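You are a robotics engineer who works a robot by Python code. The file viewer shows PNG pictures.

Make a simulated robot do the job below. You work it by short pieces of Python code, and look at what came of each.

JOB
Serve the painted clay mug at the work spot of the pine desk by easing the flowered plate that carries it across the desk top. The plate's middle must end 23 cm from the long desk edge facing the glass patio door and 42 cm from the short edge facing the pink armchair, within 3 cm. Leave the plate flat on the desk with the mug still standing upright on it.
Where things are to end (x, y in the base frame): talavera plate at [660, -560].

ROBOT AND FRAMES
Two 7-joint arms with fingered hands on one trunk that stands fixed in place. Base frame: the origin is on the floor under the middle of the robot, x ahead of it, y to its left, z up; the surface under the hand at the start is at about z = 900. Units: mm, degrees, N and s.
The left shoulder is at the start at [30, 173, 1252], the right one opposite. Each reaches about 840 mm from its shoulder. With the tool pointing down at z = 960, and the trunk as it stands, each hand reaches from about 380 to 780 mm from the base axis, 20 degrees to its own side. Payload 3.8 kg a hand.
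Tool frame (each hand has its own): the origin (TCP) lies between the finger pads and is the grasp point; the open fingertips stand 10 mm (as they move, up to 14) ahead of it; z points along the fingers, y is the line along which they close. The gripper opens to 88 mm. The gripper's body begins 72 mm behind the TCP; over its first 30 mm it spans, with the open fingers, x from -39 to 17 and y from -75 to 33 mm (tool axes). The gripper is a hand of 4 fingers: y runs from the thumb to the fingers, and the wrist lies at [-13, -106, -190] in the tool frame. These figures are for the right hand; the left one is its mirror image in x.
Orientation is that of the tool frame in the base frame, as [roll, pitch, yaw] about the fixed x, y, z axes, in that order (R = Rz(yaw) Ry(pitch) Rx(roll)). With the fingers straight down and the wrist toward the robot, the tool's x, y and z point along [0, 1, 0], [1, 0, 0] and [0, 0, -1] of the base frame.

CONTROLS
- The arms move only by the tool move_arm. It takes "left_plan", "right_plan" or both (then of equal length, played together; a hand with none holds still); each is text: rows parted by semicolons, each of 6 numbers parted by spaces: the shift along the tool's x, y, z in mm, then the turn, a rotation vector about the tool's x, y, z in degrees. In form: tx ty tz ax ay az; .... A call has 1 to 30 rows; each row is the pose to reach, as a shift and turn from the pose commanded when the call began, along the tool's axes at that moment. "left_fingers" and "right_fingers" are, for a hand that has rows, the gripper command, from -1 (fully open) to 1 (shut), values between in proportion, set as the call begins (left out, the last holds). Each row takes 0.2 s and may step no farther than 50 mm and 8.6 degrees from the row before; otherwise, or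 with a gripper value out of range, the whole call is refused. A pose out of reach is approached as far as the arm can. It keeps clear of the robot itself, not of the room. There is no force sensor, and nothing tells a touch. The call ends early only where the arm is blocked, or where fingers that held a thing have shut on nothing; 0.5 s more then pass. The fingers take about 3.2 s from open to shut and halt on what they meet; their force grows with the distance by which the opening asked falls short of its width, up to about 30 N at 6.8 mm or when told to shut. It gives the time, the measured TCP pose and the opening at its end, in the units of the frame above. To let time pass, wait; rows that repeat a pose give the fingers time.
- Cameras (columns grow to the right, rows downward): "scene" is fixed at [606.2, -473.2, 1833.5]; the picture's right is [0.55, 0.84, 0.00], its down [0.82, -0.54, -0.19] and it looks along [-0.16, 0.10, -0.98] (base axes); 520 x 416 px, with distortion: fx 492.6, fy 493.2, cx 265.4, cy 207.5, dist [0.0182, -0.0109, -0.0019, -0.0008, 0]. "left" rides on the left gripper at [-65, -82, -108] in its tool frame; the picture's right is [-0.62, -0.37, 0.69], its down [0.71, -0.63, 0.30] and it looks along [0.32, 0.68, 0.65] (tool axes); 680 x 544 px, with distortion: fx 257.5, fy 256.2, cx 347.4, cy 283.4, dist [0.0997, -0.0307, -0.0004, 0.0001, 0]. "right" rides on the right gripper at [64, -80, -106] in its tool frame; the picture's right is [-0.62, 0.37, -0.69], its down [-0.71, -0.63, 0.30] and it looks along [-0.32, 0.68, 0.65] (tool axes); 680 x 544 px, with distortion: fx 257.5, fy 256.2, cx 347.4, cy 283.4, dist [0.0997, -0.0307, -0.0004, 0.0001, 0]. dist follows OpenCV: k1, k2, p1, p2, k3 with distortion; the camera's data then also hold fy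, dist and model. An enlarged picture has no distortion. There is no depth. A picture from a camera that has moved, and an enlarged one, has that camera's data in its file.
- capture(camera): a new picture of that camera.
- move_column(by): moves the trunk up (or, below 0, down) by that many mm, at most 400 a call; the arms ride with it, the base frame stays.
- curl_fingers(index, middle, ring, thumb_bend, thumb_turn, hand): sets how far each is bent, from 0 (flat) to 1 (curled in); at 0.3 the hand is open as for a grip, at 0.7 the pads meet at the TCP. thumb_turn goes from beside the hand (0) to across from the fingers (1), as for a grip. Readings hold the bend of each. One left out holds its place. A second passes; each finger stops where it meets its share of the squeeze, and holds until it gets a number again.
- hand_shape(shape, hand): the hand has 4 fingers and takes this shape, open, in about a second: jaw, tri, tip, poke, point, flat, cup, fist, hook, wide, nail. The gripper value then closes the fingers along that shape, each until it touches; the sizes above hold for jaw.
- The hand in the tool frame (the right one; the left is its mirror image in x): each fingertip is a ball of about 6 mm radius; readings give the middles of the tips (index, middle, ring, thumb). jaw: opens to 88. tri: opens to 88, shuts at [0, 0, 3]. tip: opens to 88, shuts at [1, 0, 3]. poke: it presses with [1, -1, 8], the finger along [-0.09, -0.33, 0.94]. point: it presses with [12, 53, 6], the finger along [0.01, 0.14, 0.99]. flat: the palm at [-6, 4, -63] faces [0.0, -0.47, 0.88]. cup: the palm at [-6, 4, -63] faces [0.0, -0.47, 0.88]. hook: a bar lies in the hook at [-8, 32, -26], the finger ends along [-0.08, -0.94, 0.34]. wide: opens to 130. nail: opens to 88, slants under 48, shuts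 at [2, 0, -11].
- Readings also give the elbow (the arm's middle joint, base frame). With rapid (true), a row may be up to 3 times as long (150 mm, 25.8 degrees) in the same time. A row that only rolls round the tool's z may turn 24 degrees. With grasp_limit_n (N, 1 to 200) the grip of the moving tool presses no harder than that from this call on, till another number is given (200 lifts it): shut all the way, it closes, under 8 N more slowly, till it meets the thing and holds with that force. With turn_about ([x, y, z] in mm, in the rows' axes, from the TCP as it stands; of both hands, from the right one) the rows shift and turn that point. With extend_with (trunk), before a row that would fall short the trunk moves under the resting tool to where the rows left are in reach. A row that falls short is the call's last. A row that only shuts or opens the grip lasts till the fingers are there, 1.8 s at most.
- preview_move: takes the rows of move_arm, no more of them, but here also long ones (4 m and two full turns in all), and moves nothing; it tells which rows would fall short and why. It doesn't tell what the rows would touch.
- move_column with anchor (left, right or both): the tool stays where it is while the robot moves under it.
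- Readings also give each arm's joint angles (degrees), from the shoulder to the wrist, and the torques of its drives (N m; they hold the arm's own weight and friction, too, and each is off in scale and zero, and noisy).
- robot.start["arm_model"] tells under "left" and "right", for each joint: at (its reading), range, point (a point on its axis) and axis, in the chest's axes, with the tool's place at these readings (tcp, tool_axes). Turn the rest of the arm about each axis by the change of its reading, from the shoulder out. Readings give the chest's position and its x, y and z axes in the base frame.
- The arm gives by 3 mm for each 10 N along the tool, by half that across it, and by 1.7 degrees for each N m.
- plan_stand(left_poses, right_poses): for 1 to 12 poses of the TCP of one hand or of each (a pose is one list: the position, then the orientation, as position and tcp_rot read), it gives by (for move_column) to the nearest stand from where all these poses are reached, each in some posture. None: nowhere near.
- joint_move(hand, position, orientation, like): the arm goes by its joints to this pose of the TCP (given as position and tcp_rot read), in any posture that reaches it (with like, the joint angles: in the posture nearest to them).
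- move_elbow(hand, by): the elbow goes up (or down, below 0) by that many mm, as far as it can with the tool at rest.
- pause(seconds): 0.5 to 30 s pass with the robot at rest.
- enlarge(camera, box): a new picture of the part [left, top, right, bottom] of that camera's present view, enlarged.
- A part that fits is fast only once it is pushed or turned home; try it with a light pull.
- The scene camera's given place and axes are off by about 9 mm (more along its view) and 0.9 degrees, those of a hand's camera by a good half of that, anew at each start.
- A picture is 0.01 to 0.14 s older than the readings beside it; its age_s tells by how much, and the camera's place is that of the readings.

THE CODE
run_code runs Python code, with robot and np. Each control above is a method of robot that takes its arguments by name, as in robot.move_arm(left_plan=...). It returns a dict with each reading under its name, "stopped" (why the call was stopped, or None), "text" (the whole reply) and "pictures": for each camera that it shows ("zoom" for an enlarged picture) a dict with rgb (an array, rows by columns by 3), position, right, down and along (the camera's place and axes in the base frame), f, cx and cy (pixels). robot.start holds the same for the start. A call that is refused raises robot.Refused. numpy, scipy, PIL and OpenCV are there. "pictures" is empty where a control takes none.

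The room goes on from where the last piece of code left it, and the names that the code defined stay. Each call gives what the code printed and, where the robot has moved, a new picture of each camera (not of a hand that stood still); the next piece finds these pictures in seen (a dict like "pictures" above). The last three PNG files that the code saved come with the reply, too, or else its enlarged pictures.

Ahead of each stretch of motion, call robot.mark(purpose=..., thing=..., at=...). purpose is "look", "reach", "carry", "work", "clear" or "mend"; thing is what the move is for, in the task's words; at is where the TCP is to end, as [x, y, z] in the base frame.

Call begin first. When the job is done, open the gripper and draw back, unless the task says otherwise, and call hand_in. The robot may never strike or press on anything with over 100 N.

Request:
begin()

```text
The code runs in /workdir/runs/start0.
time: 0.0
left_position: [426.3, -41.9, 1143.9]
left_tcp_rot: [180.0, -0.2, 90.0]
left_grip_width: 87.5
left_shape: jaw
left_bend: [0.3, 0.3, 0.3, 0.3, 0.97]
left_fingertips: [[-4.8, 49.6, 2.3], [8.8, 50.1, 2.2], [22.7, 49.4, -0.2], [1.0, -49.9, 0.3]]
left_joint angles: [-84.9, 51.7, -61.5, 121.7, 35.0, 9.9, 3.2]
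left_joint torques: [-2.34, -11.69, -3.22, -3.23, 0.05, -0.38, 0.07]
left_elbow: [86.5, -7.2, 1515.0]
right_position: [147.7, -525.6, 1068.9]
right_tcp_rot: [179.9, 0.1, 90.0]
right_grip_width: 87.5
right_shape: jaw
right_bend: [0.3, 0.3, 0.3, 0.3, 0.97]
right_fingertips: [[5.3, 49.0, 2.2], [-8.6, 49.4, 3.5], [-23.3, 49.6, 0.2], [0.0, -49.4, 0.7]]
right_joint angles: [100.5, 11.8, 13.7, 121.6, 56.7, 41.1, -136.8]
right_joint torques: [0.34, -11.33, 0.74, -3.01, 0.24, 0.41, 0.09]
right_elbow: [21.3, -372.5, 1506.7]
trunk travel left (down, up): [-259.0, 331.0]
chest position: [-0.7, -0.3, 1252.0]
chest axes: [[1.0, 0.0, -0.0001], [0.0, 1.0, 0.0002], [0.0001, -0.0002, 1.0]]
at 0 s; pictures: scene, right, left
```

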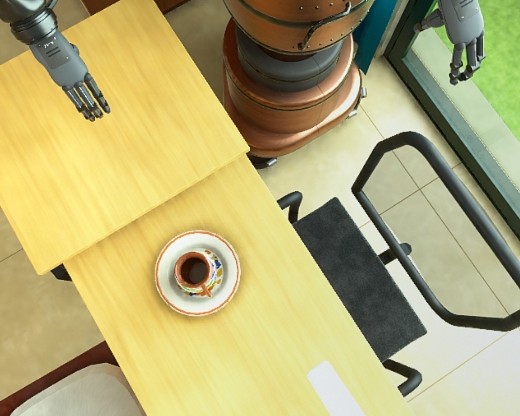

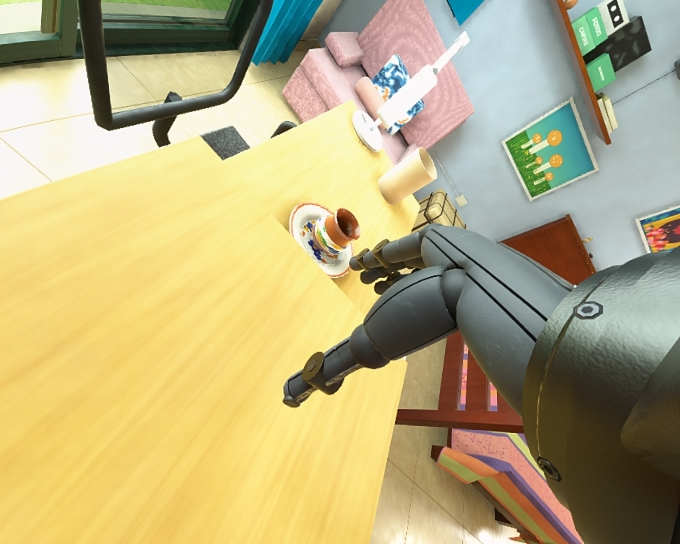

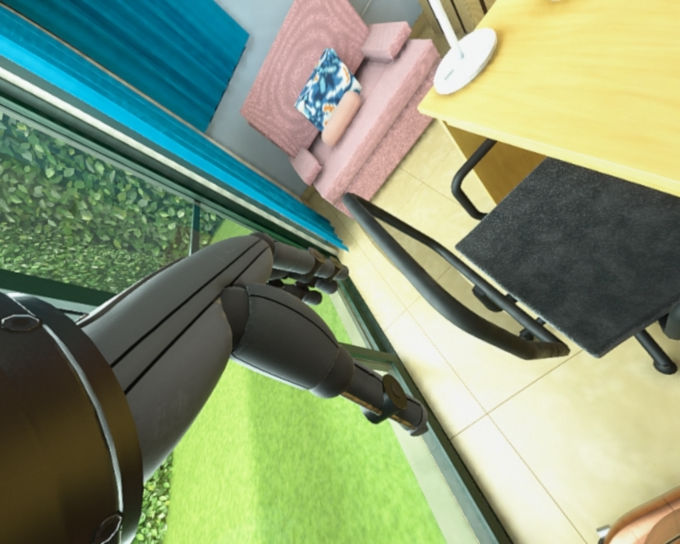

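```python
import numpy as np, cv2, json
from PIL import Image
print(robot.start.keys())
for k,v in robot.start['pictures'].items():
    print(k,{a:(b if a!='rgb' else b.shape) for a,b in v.items()})
print(robot.start['arm_model'])
r=robot.enlarge(camera='scene',box=[140,215,260,330])
print(r['text'])
z1=r['pictures']['zoom']
print({a:(b if a!='rgb' else b.shape) for a,b in z1.items()})
r=robot.enlarge(camera='right',box=[270,180,390,300])
z2=r['pictures']['zoom']
Image.fromarray(z1['rgb']).save('z1.png');Image.fromarray(z2['rgb']).save('z2.png')
Image.fromarray(robot.start['pictures']['scene']['rgb']).resize((1560,1248),Image.LANCZOS).save('s.png')
```

```text
dict_keys(['stopped', 'text', 'time', 'left_position', 'left_tcp_rot', 'left_grip_width', 'left_shape', 'left_bend', 'left_fingertips', 'left_joint angles', 'left_joint torques', 'left_elbow', 'right_position', 'right_tcp_rot', 'right_grip_width', 'right_shape', 'right_bend', 'right_fingertips', 'right_joint angles', 'right_joint torques', 'right_elbow', 'trunk travel left (down, up)', 'chest position', 'chest axes', 'pictures', 'arm_model'])
scene {'position': array([ 606.2, -473.2, 1833.5]), 'right': array([0.5465, 0.8374, 0.    ]), 'down': array([ 0.822 , -0.5364, -0.1915]), 'along': array([-0.1603,  0.1046, -0.9815]), 'f': 492.6, 'cx': 265.4, 'cy': 207.5, 'fy': 493.2, 'dist': array([ 0.0182, -0.0109, -0.0019, -0.0008,  0.    ]), 'model': 'radial', 'age_s': 0.066, 'rgb': (416, 520, 3)}
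right {'position': array([  66.7, -462.4, 1174.6]), 'right': array([ 0.3693, -0.6183,  0.6938]), 'down': array([-0.629 , -0.7158, -0.3032]), 'along': array([ 0.6841, -0.3244, -0.6533]), 'f': 257.5, 'cx': 347.4, 'cy': 283.4, 'fy': 256.2, 'dist': array([ 0.0997, -0.0307, -0.0004,  0.0001,  0.    ]), 'model': 'radial', 'age_s': 0.046, 'rgb': (544, 680, 3)}
left {'position': array([ 344. , -108.7, 1251.8]), 'right': array([-0.3685, -0.6202, -0.6924]), 'down': array([-0.6312,  0.7138, -0.3035]), 'along': array([ 0.6825,  0.3252, -0.6545]), 'f': 257.5, 'cx': 347.4, 'cy': 283.4, 'fy': 256.2, 'dist': array([ 0.0997, -0.0307, -0.0004,  0.0001,  0.    ]), 'model': 'radial', 'age_s': 0.045, 'rgb': (544, 680, 3)}
{'left': {'at': [-84.89, 51.68, -61.48, 121.7, 34.98, 9.94, 3.22], 'range': [[-129.0, 129.0], [-84.0, 118.0], [-147.0, 147.0], [2.0, 147.0], [-164.0, 164.0], [-115.0, 115.0], [-172.0, 172.0]], 'point': [[29.9, 119.4, -148.3], [29.8, 173.7, 0.2], [36.6, 123.3, 82.5], [84.3, -6.2, 264.6], [172.8, -28.9, 220.1], [320.6, -30.7, 81.9], [362.7, -30.6, 26.0]], 'axis': [[-0.0001, 0.3431, 0.9393], [0.996, 0.0836, -0.0304], [-0.0697, 0.5213, -0.8506], [0.4271, 0.7861, 0.4468], [-0.7304, 0.0087, 0.683], [0.0444, 0.9984, 0.0348], [-0.6019, -0.0011, 0.7986]], 'slides': [False, False, False, False, False, False, False], 'tcp': [426.5, -43.0, -107.9], 'tool_axes': [[-0.0005, 1.0, 0.001], [1.0, 0.0005, 0.0001], [0.0001, 0.001, -1.0]]}, 'right': {'at': [100.5, 11.82, 13.74, 121.58, 56.73, 41.07, -136.78], 'range': [[-129.0, 129.0], [-84.0, 118.0], [-147.0, 147.0], [2.0, 147.0], [-164.0, 164.0], [-115.0, 115.0], [-172.0, 172.0]], 'point': [[29.9, -119.0, -148.3], [29.8, -173.2, 0.3], [26.2, -223.9, 82.6], [19.9, -372.5, 256.0], [26.7, -447.1, 187.2], [41.0, -538.1, 7.1], [83.2, -538.1, -48.9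]], 'axis': [[0.0001, 0.3427, -0.9395], [0.9833, -0.1712, -0.0623], [-0.0374, -0.5246, 0.8505], [0.9975, 0.0318, 0.0635], [0.0711, -0.45, -0.8902], [0.5471, -0.7287, 0.412], [0.6016, 0.0, -0.7988]], 'slides': [False, False, False, False, False, False, False], 'tcp': [146.9, -525.5, -182.8], 'tool_axes': [[0.0, 1.0, 0.0], [1.0, 0.0, -0.0003], [-0.0003, 0.0, -1.0]]}}
3.63 times; it has an f, cx and cy of its own
{'position': array([ 606.2, -473.2, 1833.5]), 'right': array([0.5465, 0.8374, 0.    ]), 'down': array([ 0.822 , -0.5364, -0.1915]), 'along': array([-0.1603,  0.1046, -0.9815]), 'f': 1788.3, 'cx': 497.0, 'cy': -27.2, 'age_s': 0.066, 'rgb': (417, 520, 3)}
at 0 s; pictures: z1.png, z2.png, s.png
```

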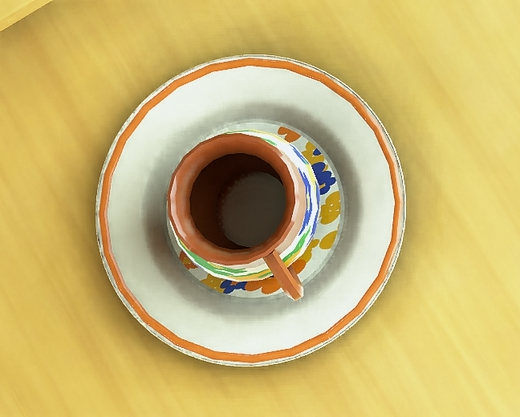

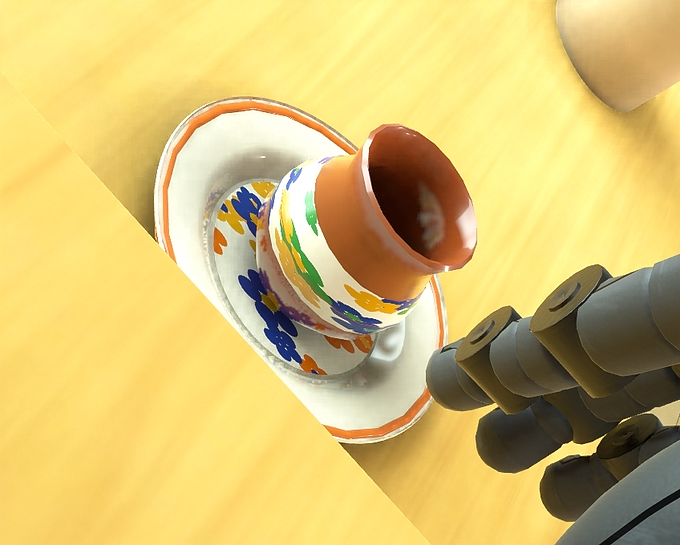

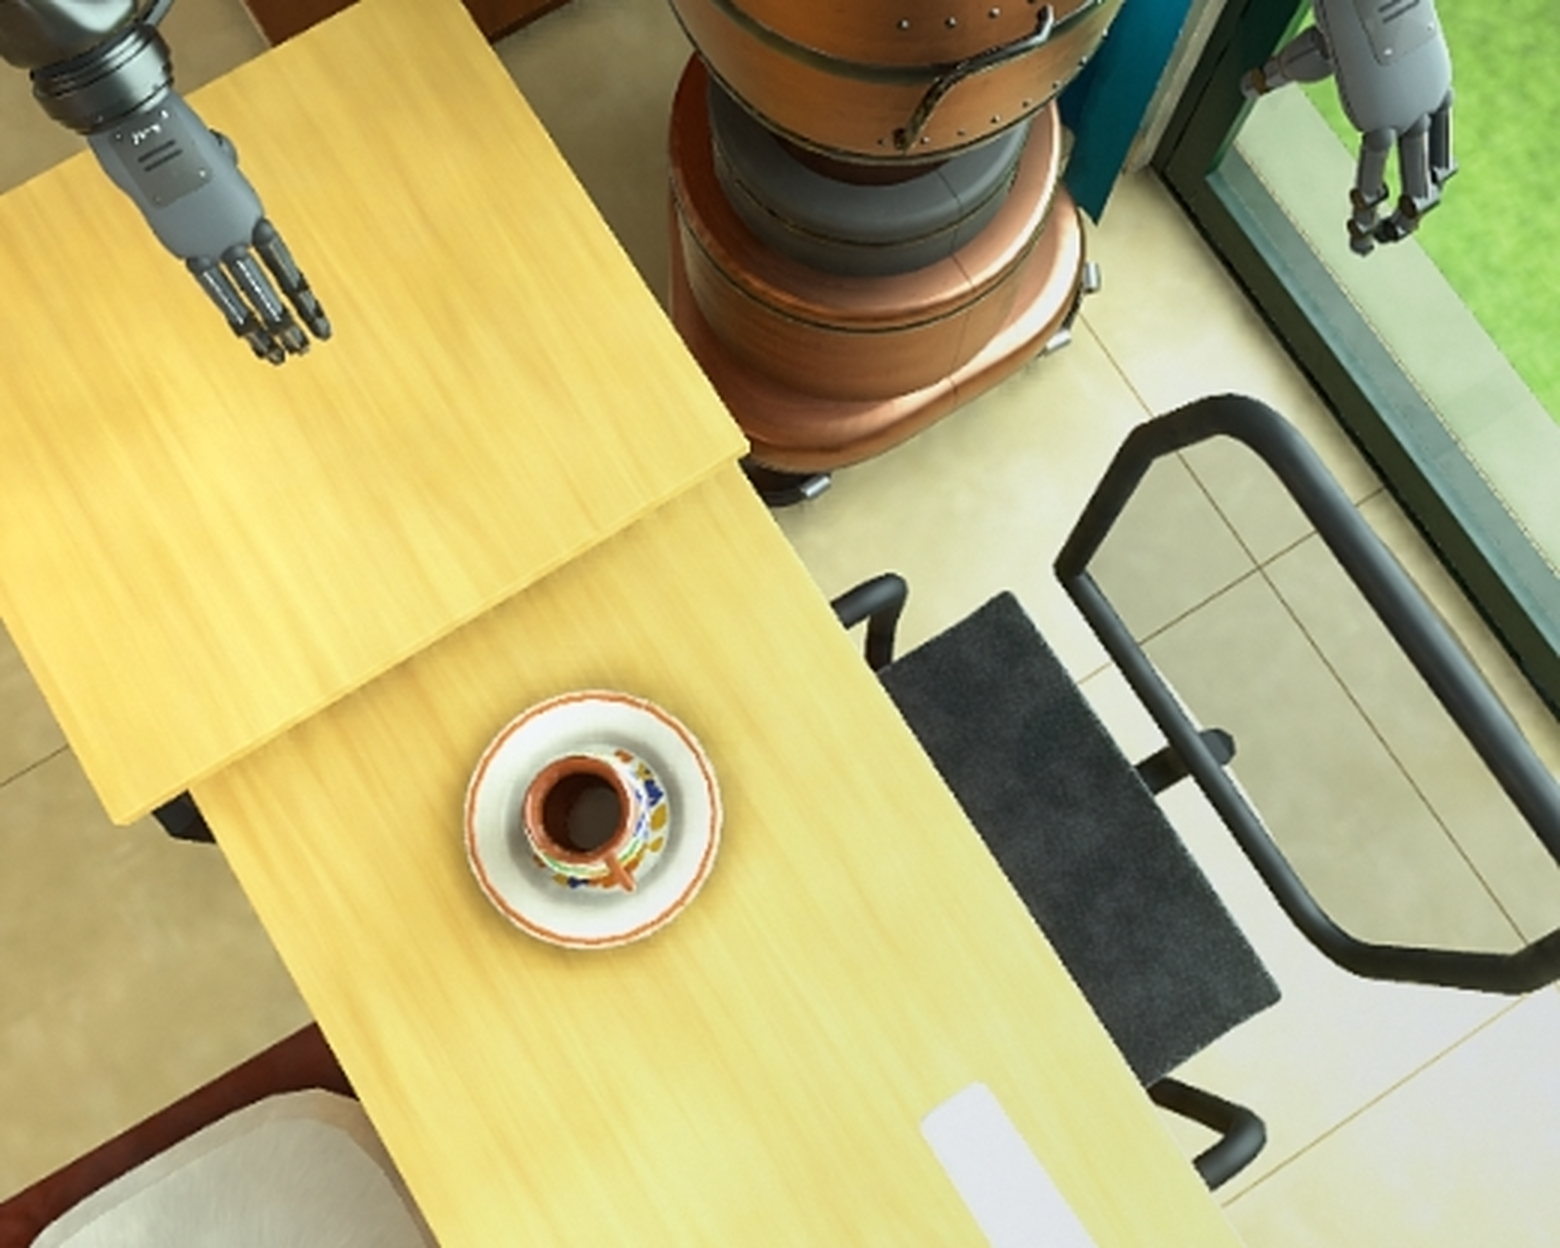

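```python
from scipy.optimize import least_squares
from scipy.spatial.transform import Rotation as Rot
P=robot.start['pictures']
def KD(c):
    K=np.array([[c['f'],0,c['cx']],[0,c.get('fy',c['f']),c['cy']],[0,0,1.]])
    return K,np.array(c.get('dist',np.zeros(5)),float)
def RM(c): return np.array([c['right'],c['down'],c['along']],float)
def ray(c,u,v):
    K,D=KD(c)
    x,y=cv2.undistortPointsIter(np.array([[[u,v]]],float),K,D,None,None,(3,100,1e-9))[0,0]
    d=RM(c).T@np.array([x,y,1.]); return d/np.linalg.norm(d)
def atz(c,u,v,z):
    d=ray(c,u,v);p=np.array(c['position']);return p+d*(z-p[2])/d[2]
def proj(c,X):
    K,D=KD(c);X=np.atleast_2d(np.array(X,float))
    Y=(X-c['position'])@RM(c).T
    return cv2.projectPoints(Y,np.zeros(3),np.zeros(3),K,D)[0][:,0]
def tri(obs):
    A=np.zeros((3,3));b=np.zeros(3)
    for c,u,v in obs:
        d=ray(c,u,v);M=np.eye(3)-np.outer(d,d);A+=M;b+=M@c['position']
    X=np.linalg.solve(A,b)
    return X,[np.linalg.norm(np.cross(X-c['position'],ray(c,u,v))) for c,u,v in obs]
np.set_printoptions(precision=1,suppress=True)
print('mug top',tri([(z1,236,198),(z2,419,197)]))
def fitcirc(obs,x0):
    def res(p):
        out=[]
        for c,pts in obs:
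            for u,v in pts:
                X=atz(c,u,v,p[2]); out.append(np.linalg.norm(X[:2]-p[:2])-p[3])
        return out
    s=least_squares(res,x0);return s.x,s.fun
o1=[(96,210),(250,54),(406,210),(252,366),(140,102),(361,100),(361,321),(141,320)]
o2=[(240,97),(154,205),(175,132),(300,111),(350,140),(447,320),(415,423),(365,443),(440,280)]
print(fitcirc([(z1,o1),(z2,o2)],[480,-560,850,90]))
m1=[(170,198),(236,133),(305,198),(238,265)]
m2=[(390,124),(362,160),(477,235),(450,271),(450,160),(385,230)]
print(fitcirc([(z1,m1),(z2,m2)],[480,-560,950,40]))
S=P['scene']
for z in (900,):
  for uv in [(750,447),(115,824),(460,0),(0,600),(0,192),(360,0)]:
    print(uv,atz(S,uv[0]/3-.33,uv[1]/3-.33,z))
for z in (800,830,860):
  for uv in [(738,463),(1247,1247),(190,792),(440,1247),(593,819)]:
    print(z,uv,atz(S,uv[0]/3-.33,uv[1]/3-.33,z))
print('desk corner',tri([(P['right'],352,100),(P['left'],418,109)]))
for n,b in (('right',[170,20,490,276]),('left',[380,0,680,240])):
    zz=robot.enlarge(camera=n,box=b)['pictures']['zoom']; globals()['z_'+n]=zz
    Image.fromarray(zz['rgb']).save(n+'.png')
```

```text
mug top (array([ 478.2, -547.6,  885.2]), [np.float64(5.887429052174989), np.float64(5.887429052174886)])
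(array([ 478.2, -548.2,  815. ,   87.1]), array([ 7. , -1.8, -5.7,  3.5,  4.4, -7. , -0.1,  6. ,  3.7,  2.4,  3.4,
        2. ,  2.5, -4.3, -6.6, -6.5, -2.7]))
(array([ 478.7, -546.7,  885.4,   34.6]), array([ 6.7, -2.1, -4.5,  3.2,  3. ,  2.2, -4. , -4.7,  0.6, -0.4]))
(750, 447) [ 337.8 -335.1  900. ]
(115, 824) [ 328.  -800.3  900. ]
(460, 0) [ -44.6 -328.9  900. ]
(0, 600) [ 161.7 -794.1  900. ]
(0, 192) [ -89.5 -663.4  900. ]
(360, 0) [ -82.3 -387.3  900. ]
800 (738, 463) [ 314.4 -334.2  800. ]
800 (1247, 1247) [ 948.6 -343.5  800. ]
800 (190, 792) [ 307.  -781.6  800. ]
800 (440, 1247) [ 658.7 -787.4  800. ]
800 (593, 819) [ 475.7 -557.3  800. ]
830 (738, 463) [ 322.9 -338.2  830. ]
830 (1247, 1247) [ 938.7 -347.3  830. ]
830 (190, 792) [ 315.7 -772.6  830. ]
830 (440, 1247) [ 657.2 -778.3  830. ]
830 (593, 819) [ 479.5 -554.9  830. ]
860 (738, 463) [ 331.4 -342.3  860. ]
860 (1247, 1247) [ 928.8 -351.   860. ]
860 (190, 792) [ 324.4 -763.7  860. ]
860 (440, 1247) [ 655.6 -769.1  860. ]
860 (593, 819) [ 483.3 -552.4  860. ]
desk corner (array([1055.4, -324.8,  794.9]), [np.float64(1.5852157561664932), np.float64(1.5852157561663762)])
at 0 s; pictures: right.png, left.png
```

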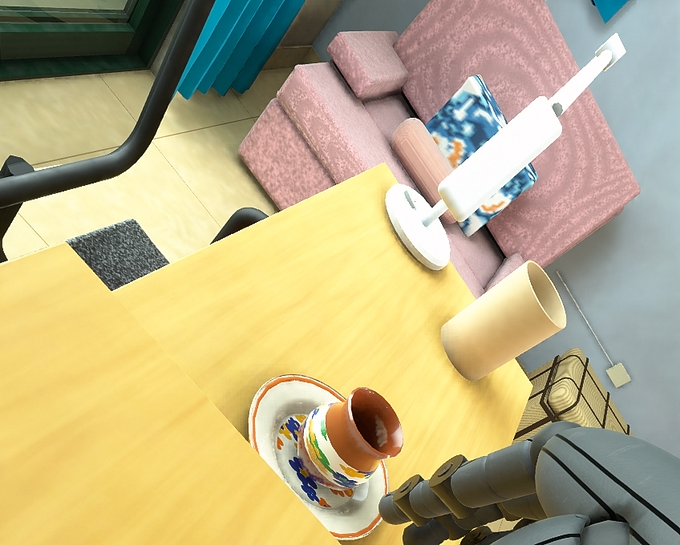

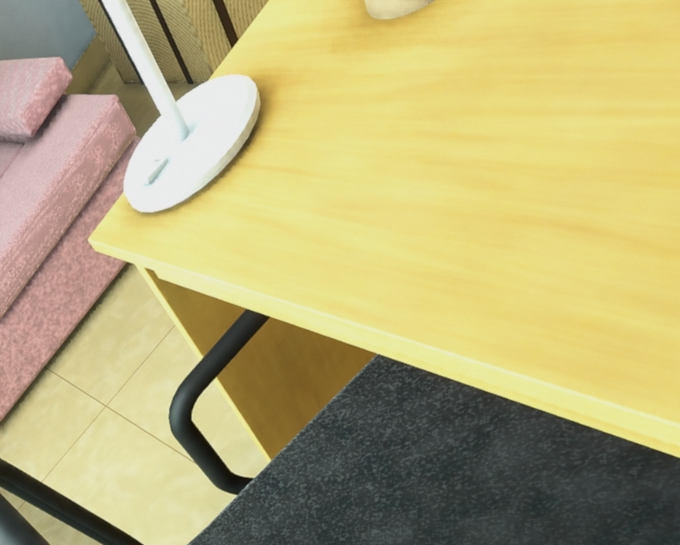

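```python
AM=robot.start['arm_model']['right']
def fk(q,dz=0):
    pts=np.array(AM['point'],float);ax=np.array(AM['axis'],float)
    R=np.eye(3);t=np.zeros(3);out=[]
    for i in range(7):
        Ri=Rot.from_rotvec(ax[i]/np.linalg.norm(ax[i])*np.radians(q[i]-AM['at'][i])).as_matrix()
        out.append(R@pts[i]+t)
        t=R@(pts[i]-Ri@pts[i])+t;R=R@Ri
    c=np.array([-0.7,-0.3,1252+dz])
    return R@np.array(AM['tcp'])+t+c,R@np.array(AM['tool_axes']).T,np.array(out)+c
def Rrpy(r): return Rot.from_euler('xyz',r,degrees=True).as_matrix()
def rpy(R): return Rot.from_matrix(R).as_euler('xyz',degrees=True)
def rows(p0,R0,poses):
    o=[]
    for p,R in poses:
        t=R0.T@(np.array(p)-p0);a=Rot.from_matrix(R0.T@R).as_rotvec(degrees=True)
        o.append(' '.join('%.2f'%v for v in [*t,*a]))
    return '; '.join(o)
for tilt in (0,10,15,20):
    Re=Rot.from_euler('y',-tilt,degrees=True).as_matrix()@Rrpy([180,0,0])
    r=robot.plan_stand(right_poses=[[390,-549,930,180,0,0],[390,-549,795,180,0,0],[580,-560,795,*map(float,rpy(Re))]])
    print(tilt,r['text'])
p0=np.array(robot.start['right_position']);R0=Rrpy(robot.start['right_tcp_rot'])
Rp=Rrpy([180,0,0])
print(robot.preview_move(right_plan=rows(p0,R0,[([390,-549,950],Rp),([390,-549,795],Rp),([450,-552,795],Rp),([500,-555,795],Rp),([540,-557,795],Rp),([580,-560,795],Rp)]))['text'])
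print('lamp',tri([(S,950/3,1103/3),(z_right,449,203)]))
print('raised corner',tri([(S,750/3-.33,441/3-.33),(z_right,66,241)]))
print('chair',tri([(S,1068/3,570/3),(P['left'],563,350)]), tri([(S,1280/3,997/3),(P['left'],456,246)]), tri([(S,1010/3,591/3),(P['left'],597,357)]))
for n in ('left','right'):
    Image.fromarray(P[n]['rgb']).resize((1360,1088),Image.LANCZOS).save(n+'.png')
```

```text
0 by: None
10 by: -200.0
15 by: -200.0
20 by: -200.0
right hand would fall short: row 5, 6 (row 5: the arm is stretched; short by 3.0 mm and 0.0 degrees; the last pose is in reach with the trunk moved by -150.0 mm; with extend_with the robot looks for a place from which the rows are in reach)
right fingertips at the last pose, as now bent (base frame): [[584.0, -609.0, 792.0], [570.0, -610.0, 791.0], [556.0, -610.0, 794.0], [579.0, -510.0, 794.0]]
lamp (array([ 744.7, -449. ,  947.8]), [np.float64(9.28617835397785), np.float64(9.286178353977885)])
raised corner (array([ 333.1, -331.8,  896.5]), [np.float64(0.5838388150853754), np.float64(0.5838388150854575)])
chair (array([ 482.6, -100.4,  512.6]), [np.float64(4.545454234308718), np.float64(4.545454234308675)]) (array([ 916.7, -140.4,  422.6]), [np.float64(0.36423299037794354), np.float64(0.3642329903779168)]) (array([ 457.6, -133. ,  412.9]), [np.float64(6.7268151990977065), np.float64(6.726815199097658)])
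at 0 s; pictures: scene, left.png, right.png
```

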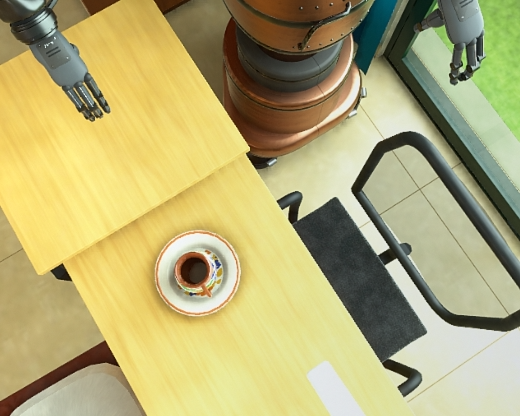

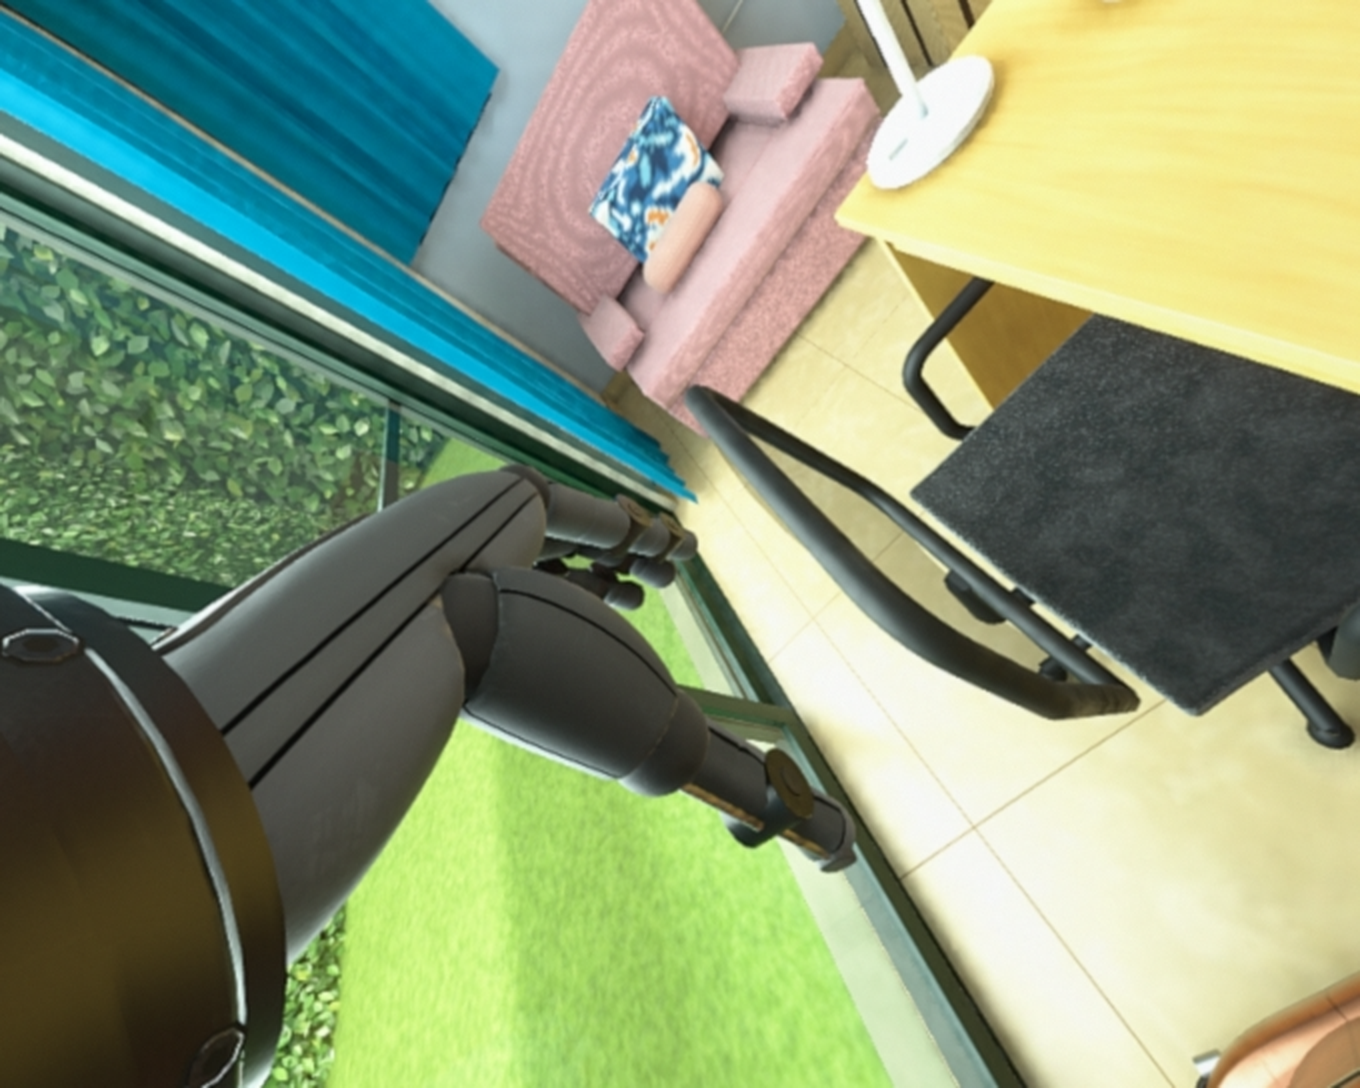

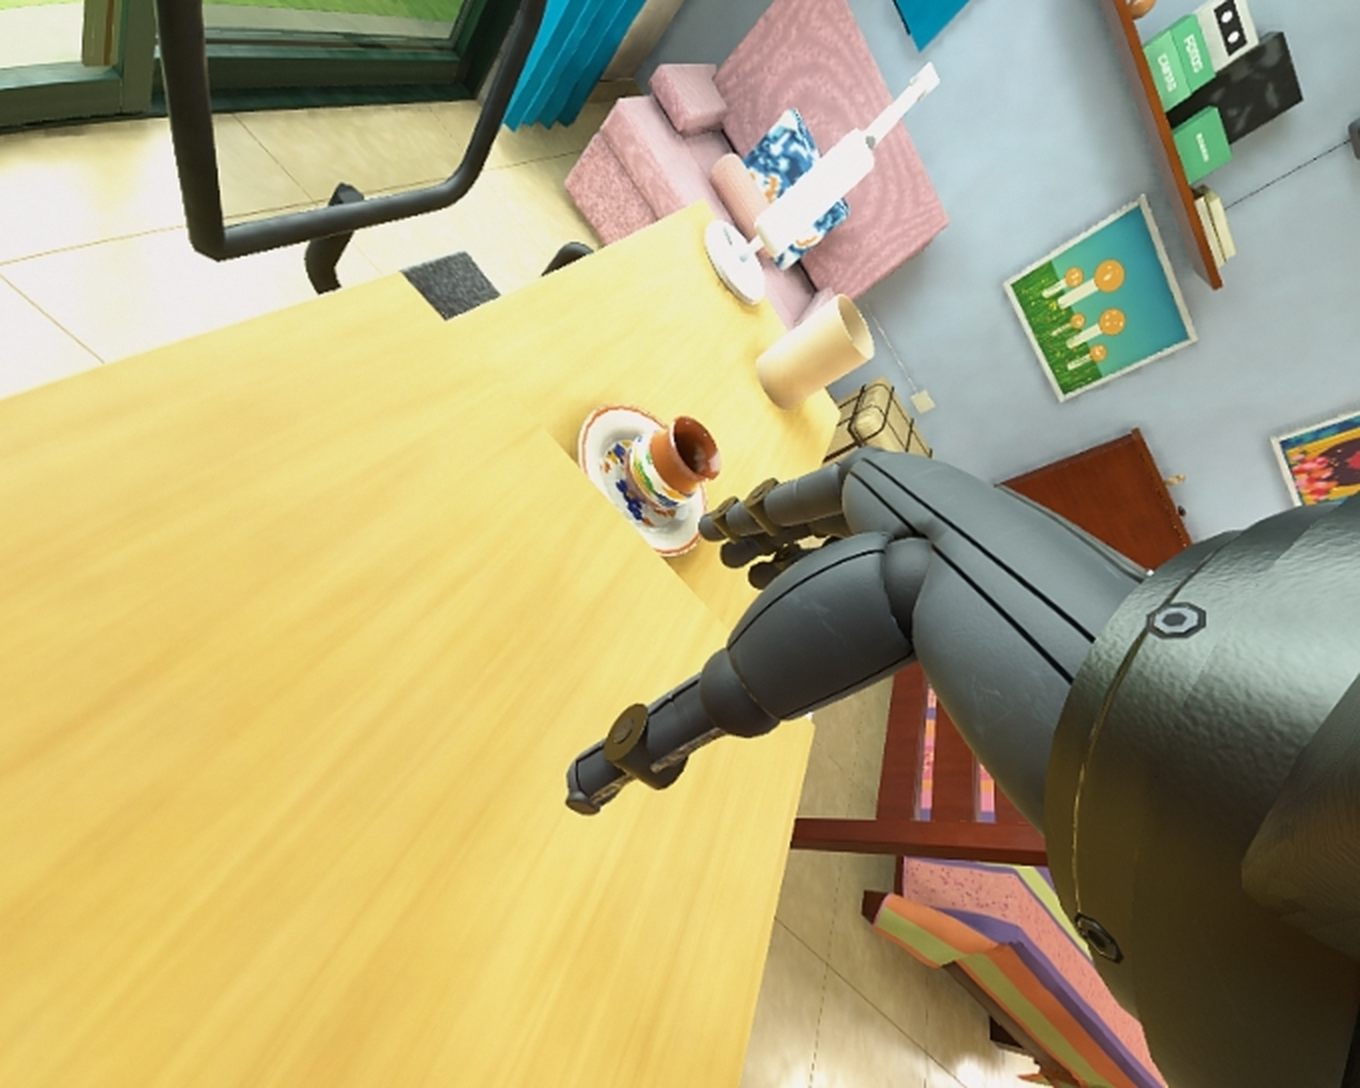

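```python
from scipy.spatial.transform import Slerp
def ease(n):
    t=np.arange(1,n+1)/n; return t*t*(3-2*t)
def line(p0,R0,p1,R1,n):
    sl=Slerp([0,1],Rot.from_matrix([R0,R1]))
    return [(np.array(p0)+(np.array(p1)-np.array(p0))*s,sl(s).as_matrix()) for s in ease(n)]
p0=np.array(robot.start['right_position']);R0=Rrpy(robot.start['right_tcp_rot'])
p1=np.array([390,-549,1065.])
plan=rows(p0,R0,line(p0,R0,p1,Rp,17))
pv=robot.preview_move(right_plan=plan)['text'];print(pv)
if 'would fall short' not in pv:
    robot.mark(purpose='reach',thing='flowered plate',at=p1.tolist())
    r1=robot.move_arm(right_plan=plan);print(r1['text'])
```

```text
every row is in reach
right fingertips at the last pose, as now bent (base frame): [[394.0, -598.0, 1063.0], [380.0, -599.0, 1062.0], [366.0, -599.0, 1065.0], [389.0, -499.0, 1064.0]]
time: 4.1
left_position: [426.6, -42.1, 1143.5]
left_tcp_rot: [180.0, -0.2, 90.0]
left_grip_width: 87.5
left_shape: jaw
left_bend: [0.3, 0.3, 0.3, 0.3, 0.97]
left_fingertips: [[-4.8, 49.6, 2.3], [8.8, 50.1, 2.2], [22.7, 49.4, -0.2], [1.0, -49.9, 0.3]]
left_joint angles: [-84.9, 51.7, -61.5, 121.6, 35.0, 10.0, 3.2]
left_joint torques: [-2.44, -11.88, -3.23, -3.22, 0.02, -0.36, 0.06]
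left_elbow: [83.6, -8.0, 1516.0]
right_position: [390.5, -549.1, 1063.3]
right_tcp_rot: [-179.9, 0.1, -0.1]
right_grip_width: 87.8
right_shape: jaw
right_bend: [0.3, 0.3, 0.3, 0.3, 0.97]
right_fingertips: [[5.3, 49.0, 2.2], [-8.6, 49.4, 3.5], [-23.3, 49.6, 0.2], [0.0, -49.4, 0.7]]
right_joint angles: [-8.8, 47.1, -65.2, 103.6, 165.0, -14.7, -108.8]
right_joint torques: [-3.34, -10.79, -2.92, -3.59, -0.12, 0.24, 0.08]
right_elbow: [277.3, -242.0, 1450.0]
right joints allow a turn about the tool's z of: [120.0, -50.0]
trunk travel left (down, up): [-259.0, 331.0]
chest position: [-0.6, -0.4, 1251.8]
chest axes: [[1.0, 0.0, -0.0002], [0.0, 1.0, 0.0002], [0.0002, -0.0002, 1.0]]
at 4 s; pictures: scene, right
```

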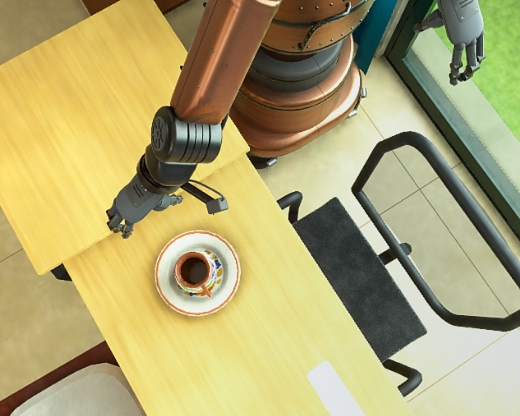

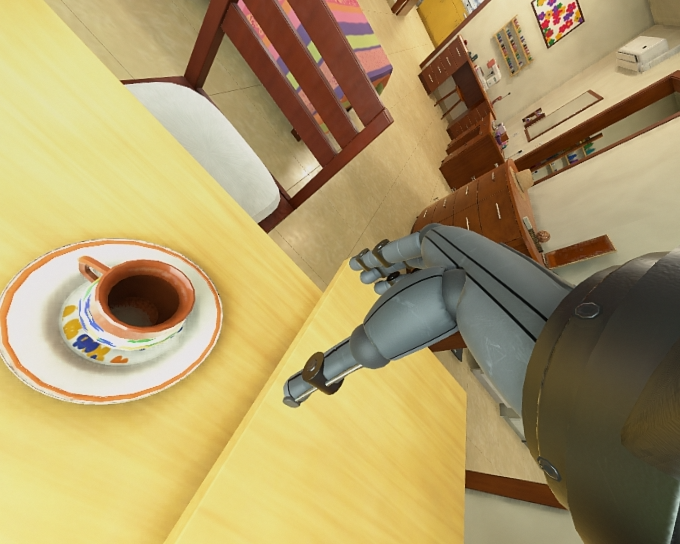

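```python
C1=seen['right'];S1=seen['scene']
z3=robot.enlarge(camera='right',box=[0,220,240,420])['pictures']['zoom']
z4=robot.enlarge(camera='scene',box=[90,130,250,258])['pictures']['zoom']
Image.fromarray(z3['rgb']).save('z3.png');Image.fromarray(z4['rgb']).resize((1040,832),Image.LANCZOS).save('z4.png')
Image.fromarray(C1['rgb']).resize((1360,1088),Image.LANCZOS).save('c1.png')
o3=[(110,238),(222,310),(100,405),(0,297),(0,358),(190,259),(205,358),(40,256),(40,391),(160,391)]
print(fitcirc([(z2,o2),(C1,o3)],[480,-560,850,90]))
print(fitcirc([(z1,o1),(C1,o3)],[480,-560,850,90]))
def Rt(tilt,yaw=0): return Rot.from_euler('z',yaw,degrees=True).as_matrix()@Rot.from_euler('y',-tilt,degrees=True).as_matrix()@Rrpy([180,0,0])
print(robot.preview_move(right_plan=rows(p1,Rp,[([390,-549,950],Rp),([390,-549,800],Rp),([450,-552,800],Rt(5)),([500,-555,800],Rt(12)),([540,-557,800],Rt(17)),([580,-560,800],Rt(20))]))['text'])
```

```text
(array([ 477.8, -550.7,  817.6,   85. ]), array([ 7. ,  8. ,  8.3,  3.7,  2.7, -7. , -7.6, -5.7, -5.2,  6.1,  7.5,
       -6.4, -4.3, -7.2, 10.8,  1.5,  0.6, -9.3, -3.5]))
(array([ 477.9, -557.3,  821.3,   85.7]), array([-0.9,  2.8,  3.6,  0. ,  1.6,  2.9,  3.5, -2.3, -0. ,  0.4, -1.7,
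       -2.4, -2.1,  1.7, -0.8, -1.3, -3.4, -1.6]))
every row is in reach
right fingertips at the last pose, as now bent (base frame): [[584.0, -609.0, 799.0], [571.0, -610.0, 793.0], [557.0, -610.0, 791.0], [579.0, -510.0, 799.0]]
at 4 s; pictures: scene, z3.png, z4.png, c1.png
```

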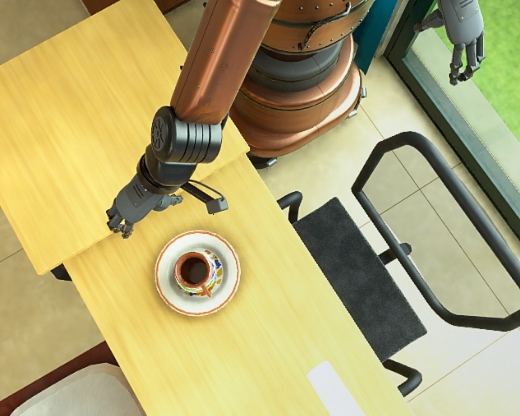

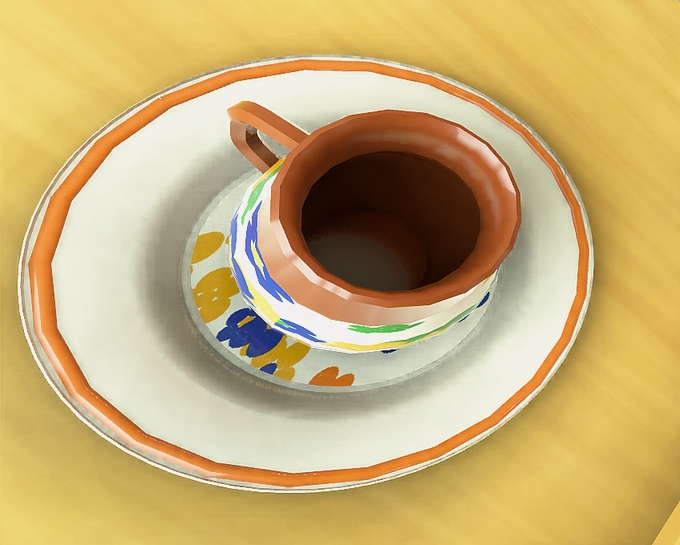

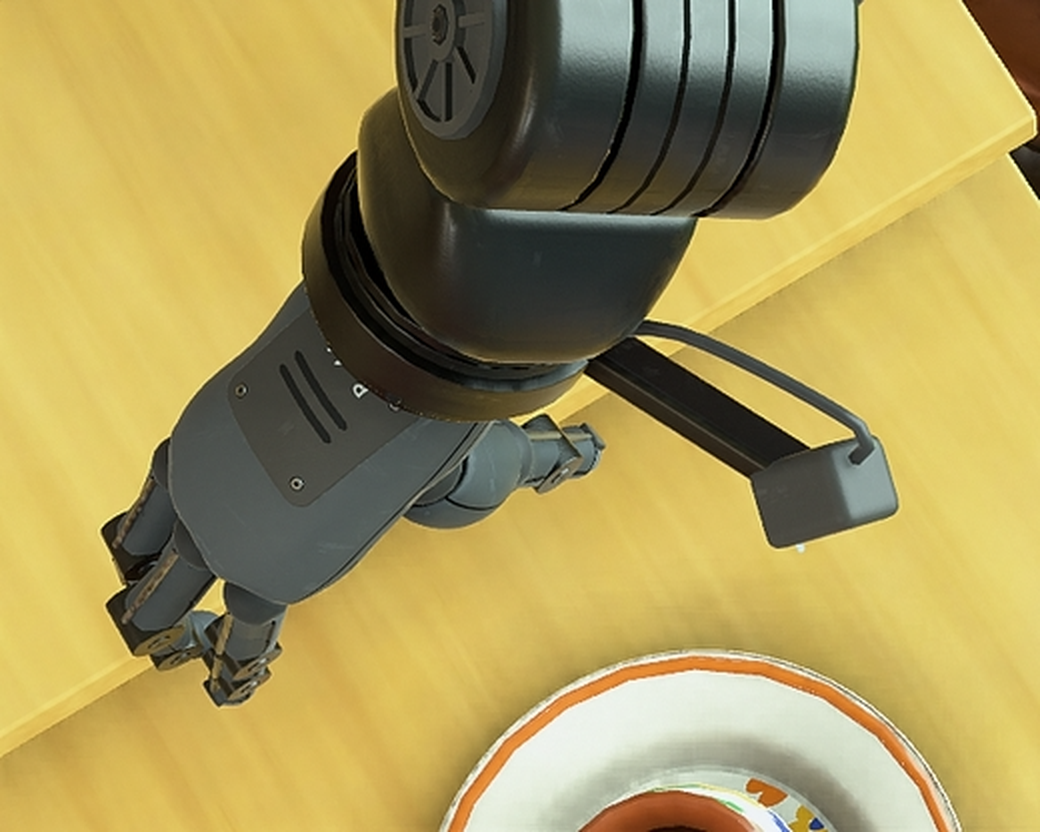

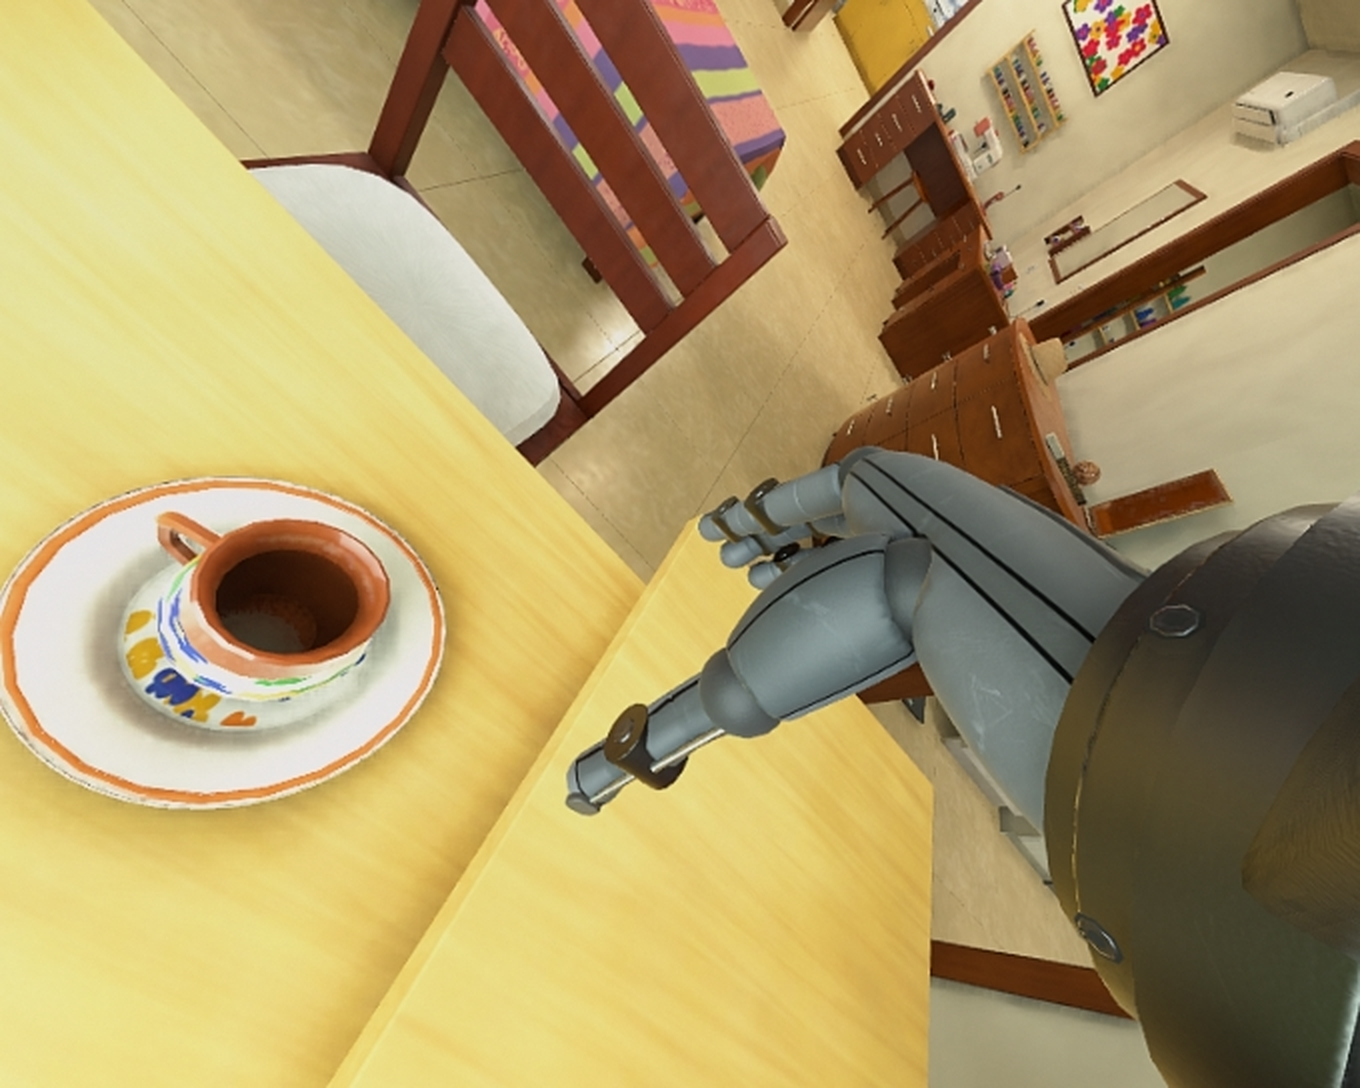

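```python
from scipy.ndimage import map_coordinates,gaussian_filter
def snap(c,p,n,w=3):
    im=c['rgb'].astype(float);s=np.arange(-w,w+.01,.25);n=np.array(n)/np.linalg.norm(n);t=np.array([-n[1],n[0]])
    pr=0
    for k in (-1.5,0,1.5):
        q=np.array(p)[None]+s[:,None]*n+k*t
        pr=pr+np.stack([map_coordinates(im[...,i],[q[:,1],q[:,0]],order=1,mode='nearest') for i in range(3)],1)
    g=np.linalg.norm(np.gradient(gaussian_filter(pr,(2,0)),axis=0),axis=1)
    return np.array(p)+s[np.argmax(g)]*n
def edge(c,a,b,k=6,sc=1,w=3):
    a=(np.array(a)+.5)/sc-.5;b=(np.array(b)+.5)/sc-.5;d=b-a
    return [snap(c,a+d*t,[-d[1],d[0]],w) for t in np.linspace(.08,.92,k)]
CR=P['right'];CL=P['left']
lines=[ # cam, group, pts, axis, name, zname
 (S,'s',edge(S,(738,463),(1247,1247),8,3),1,'ya','zd'),
 (S,'s',edge(S,(190,792),(440,1247),6,3),1,'yb','zd'),
 (S,'s',edge(S,(460,0),(750,441),6,3),1,'yr1','zr'),
 (S,'s',edge(S,(0,600),(115,824),4,3),1,'yr2','zr'),
 (S,'s',edge(S,(0,192),(85,148),2,3)+edge(S,(195,90),(360,0),3,3),0,'xb','zr'),
 (z4,'s',[np.array(p)/2 for p in [(0,728),(100,670),(800,256),(1030,121)]],0,'xr','zr'),
 (z_right,'r',edge(z_right,(112,291),(385,163),6),1,'ya','zd'),
 (z_right,'r',edge(z_right,(452,263),(476,297),2)+edge(z_right,(517,362),(532,385),2)+edge(z_right,(386,164),(397,181),2),0,'xe','zd'),
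 (CR,'r',edge(CR,(0,400),(400,271),6,2),1,'yr1','zr'),
 (CR,'r',edge(CR,(812,725),(742,1087),6,2),1,'yr2','zr'),
 (z_right,'r',edge(z_right,(66,241),(110,290),3),0,'xr','zr'),
 (z2,'r',edge(z2,(158,243),(338,442),4),0,'xr','zr'),
 (C1,'r',edge(C1,(92,0),(645,583),8,2,4),1,'yb','zd'),
 (C1,'r',edge(C1,(932,790),(930,1087),5,2),0,'xb','zr'),
 (C1,'r',edge(C1,(862,700),(930,782),3,2),1,'yr2','zr'),
 (z_left,'l',edge(z_left,(90,238),(122,195),2)+edge(z_left,(212,76),(268,0),3),0,'xe','zd'),
 (z_left,'l',[np.array(p) for p in [(90,240),(400,337),(670,423)]],1,'ya','zd'),
]
o3z=[(18,275),(330,55),(594,262),(290,492),(100,127),(200,75),(500,103),(570,178),(540,390),(430,465),(150,462),(60,395)]
m3=[(272,200),(400,110),(521,210),(390,305),(310,135),(490,145),(495,272)]
w1=[(343,208),(262,121),(320,150),(325,262),(255,298),(168,215)]
w3=[(181,265),(320,392),(205,338),(250,375),(205,205),(420,372),(480,320)]
w2=[(207,225),(222,195),(250,179),(218,280),(262,348),(310,376),(350,371)]
circs=[(z1,'s',o1,'p'),(z2,'r',o2,'p'),(z3,'r',o3z,'p'),(z1,'s',m1,'m'),(z2,'r',m2,'m'),(z3,'r',m3,'m'),(z1,'s',w1,'w'),(z3,'r',w3,'w'),(z2,'r',w2,'w')]
def tips(r,h='right'): return np.array(r[h+'_position'])+np.array(r[h+'_fingertips'])@Rrpy(r[h+'_tcp_rot']).T
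T0=tips(robot.start);T1=tips(r1)
print(proj(z2,T0),proj(CR,T0)*2,proj(z4,T1)*2)
pts=[(z2,'r',(456,378),T0[0]),(z2,'r',(506,442),T0[1]),(z2,'r',(570,490),T0[2]),(CR,'r',(294,391),T0[3]),(z4,'s',(292,224),T1[3]),(z4,'s',(115,342),T1[0])]
v0=dict(ya=-330,yb=-785,xe=1070,zd=795,yr1=-330,yr2=-800,xb=-85,xr=333,zr=900,th=0,px=478,py=-552,pz=818,pr=86,mx=478,my=-550,mz=885,mr=34,wz=800,wr=50)
names=list(v0)
def corr(c,d):
    c2=dict(c);M=RM(c);c2['position']=np.array(c['position'])+M.T@d[:3]
    M2=Rot.from_rotvec(d[3:],degrees=True).as_matrix().T@M
    c2['right'],c2['down'],c2['along']=M2;return c2
def unpack(x): return dict(zip(names,x)),dict(s=x[-18:-12],r=x[-12:-6],l=x[-6:])
def res(x):
    v,D=unpack(x);o=[]
    Rz=Rot.from_euler('z',-v['th'],degrees=True).as_matrix();c0=np.array([480,-550,0])
    for c,g,ps,ax,n,zn in lines:
        cc=corr(c,D[g])
        for p in ps:
            X=Rz@(atz(cc,*p,v[zn])-c0)+c0
            o.append((X[ax]-v[n])/(3 if n=='xe' else 1.2))
    for c,g,ps,n in circs:
        cc=corr(c,D[g]);k='p' if n=='w' else n
        for p in ps:
            X=atz(cc,*p,v[n+'z']);o.append((np.hypot(X[0]-v[k+'x'],X[1]-v[k+'y'])-v[n+'r'])/1.2)
    for c,g,p,X in pts:
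        cc=corr(c,D[g]);o+=list(np.cross(X-cc['position'],ray(cc,*p))/2)
    for g,(a,b) in dict(s=(7,.7),r=(4,.4),l=(4,.4)).items(): o+=list(D[g][:3]/a)+list(D[g][3:]/b)
    return np.array(o)
sol=least_squares(res,np.r_[list(v0.values()),np.zeros(18)],loss='soft_l1',diff_step=None)
V,D=unpack(sol.x);sd=np.sqrt(np.diag(np.linalg.inv(sol.jac.T@sol.jac)))
print({k:(round(float(V[k]),1),round(float(s),1)) for k,s in zip(names,sd)});print(D);print(sol.fun)
```

```text
[[ 478.3  418.3]
 [ 526.9  484.7]
 [ 597.9  543.8]
 [ 174.1 1078.3]] [[720.8 544.8]
 [742.1 573.6]
 [773.2 599.4]
 [585.2 838.5]] [[234.3 677.6]
 [205.8 631.7]
 [171.1 580. ]
 [569.4 442. ]]
{'ya': (-334.1, 2.2), 'yb': (-779.6, 1.9), 'xe': (1070.7, 6.4), 'zd': (800.4, 2.8), 'yr1': (-334.5, 2.3), 'yr2': (-799.0, 1.5), 'xb': (-85.9, 2.6), 'xr': (329.1, 1.0), 'zr': (899.9, 1.6), 'th': (0.0, 0.3), 'px': (474.9, 1.4), 'py': (-551.7, 1.4), 'pz': (819.7, 2.0), 'pr': (87.0, 0.6), 'mx': (474.9, 1.4), 'my': (-551.9, 1.4), 'mz': (890.0, 1.7), 'mr': (34.5, 0.4), 'wz': (806.5, 2.1), 'wr': (50.8, 0.5)}
{'s': array([-5.9, -0.4,  3.5,  0.3,  0.2, -0.9]), 'r': array([  1. ,   7.2, -12.3,  -0.3,   0.5,   0.6]), 'l': array([-0.7, -0.8, -0.4,  0.5, -0.1, -0. ])}
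[ 0.   0.   0.   0.  -0.  -0.  -0.1 -0.1 -0.3 -0.   0.3 -0.2  0.1  0.1
 -0.2 -0.4  0.3  0.   0.2  0.  -0.1 -0.2 -0.3 -0.4  0.4  0.2  0.  -0.2
 -0.3 -1.4 -0.9  0.4  1.   0.2 -0.8  0.3  0.1  0.1  0.  -0.1  0.1  0.7
  0.6 -0.6 -0.4  0.1  0.   0.  -0.  -0.  -0.1  0.7  0.2 -0.  -0.1 -0.1
 -0.1 -0.2 -0.1 -0.1  0.   0.   0.   1.  -0.1 -0.1 -0.2 -0.1  0.2 -0.
  0.2  0.2  0.1 -0.   0.9 -0.4 -0.5 -0.1  0.6  0.  -0.   0.1 -0.1  0.1
 -0.1  0.2 -0.3  0.1 -0.   0.1 -0.2 -0.1  0.7 -1.   1.1 -1.  -0.7  0.9
 -0.2 -1.4  0.3  0.2  0.3  0.5  0.5 -0.2 -0.1  0.6 -0.2  0.2 -0.3  0.7
 -0.   0.  -0.1 -0.5 -0.4 -1.1 -0.1  2.2 -0.1 -0.1  0.  -0.3 -0.3  0.5
  0.6 -0.8  0.2  0.4 -0.9 -0.2  0.5  0.4 -0.4 -0.4 -0.9 -0.4 -0.9 -1.5
  0.6  0.5  0.4  0.8  1.2  0.1 -0.5  1.7  0.8  0.5 -0.6 -0.3  0.1 -0.4
 -0.2  0.4 -0.5 -0.4  0.2 -0.7 -0.1  0.1 -0.1 -0.   0.5 -0.3  0.7 -0.1
 -0.2 -0.8  0.3  0.2 -0.8 -0.1  0.5  0.4  0.3 -1.3  0.2  1.8 -3.1 -0.8
  1.4  1.6 -0.2 -0.2 -0.1  1.1 -0.2 -0.1]
at 4 s; pictures: none, as the robot has not moved
```

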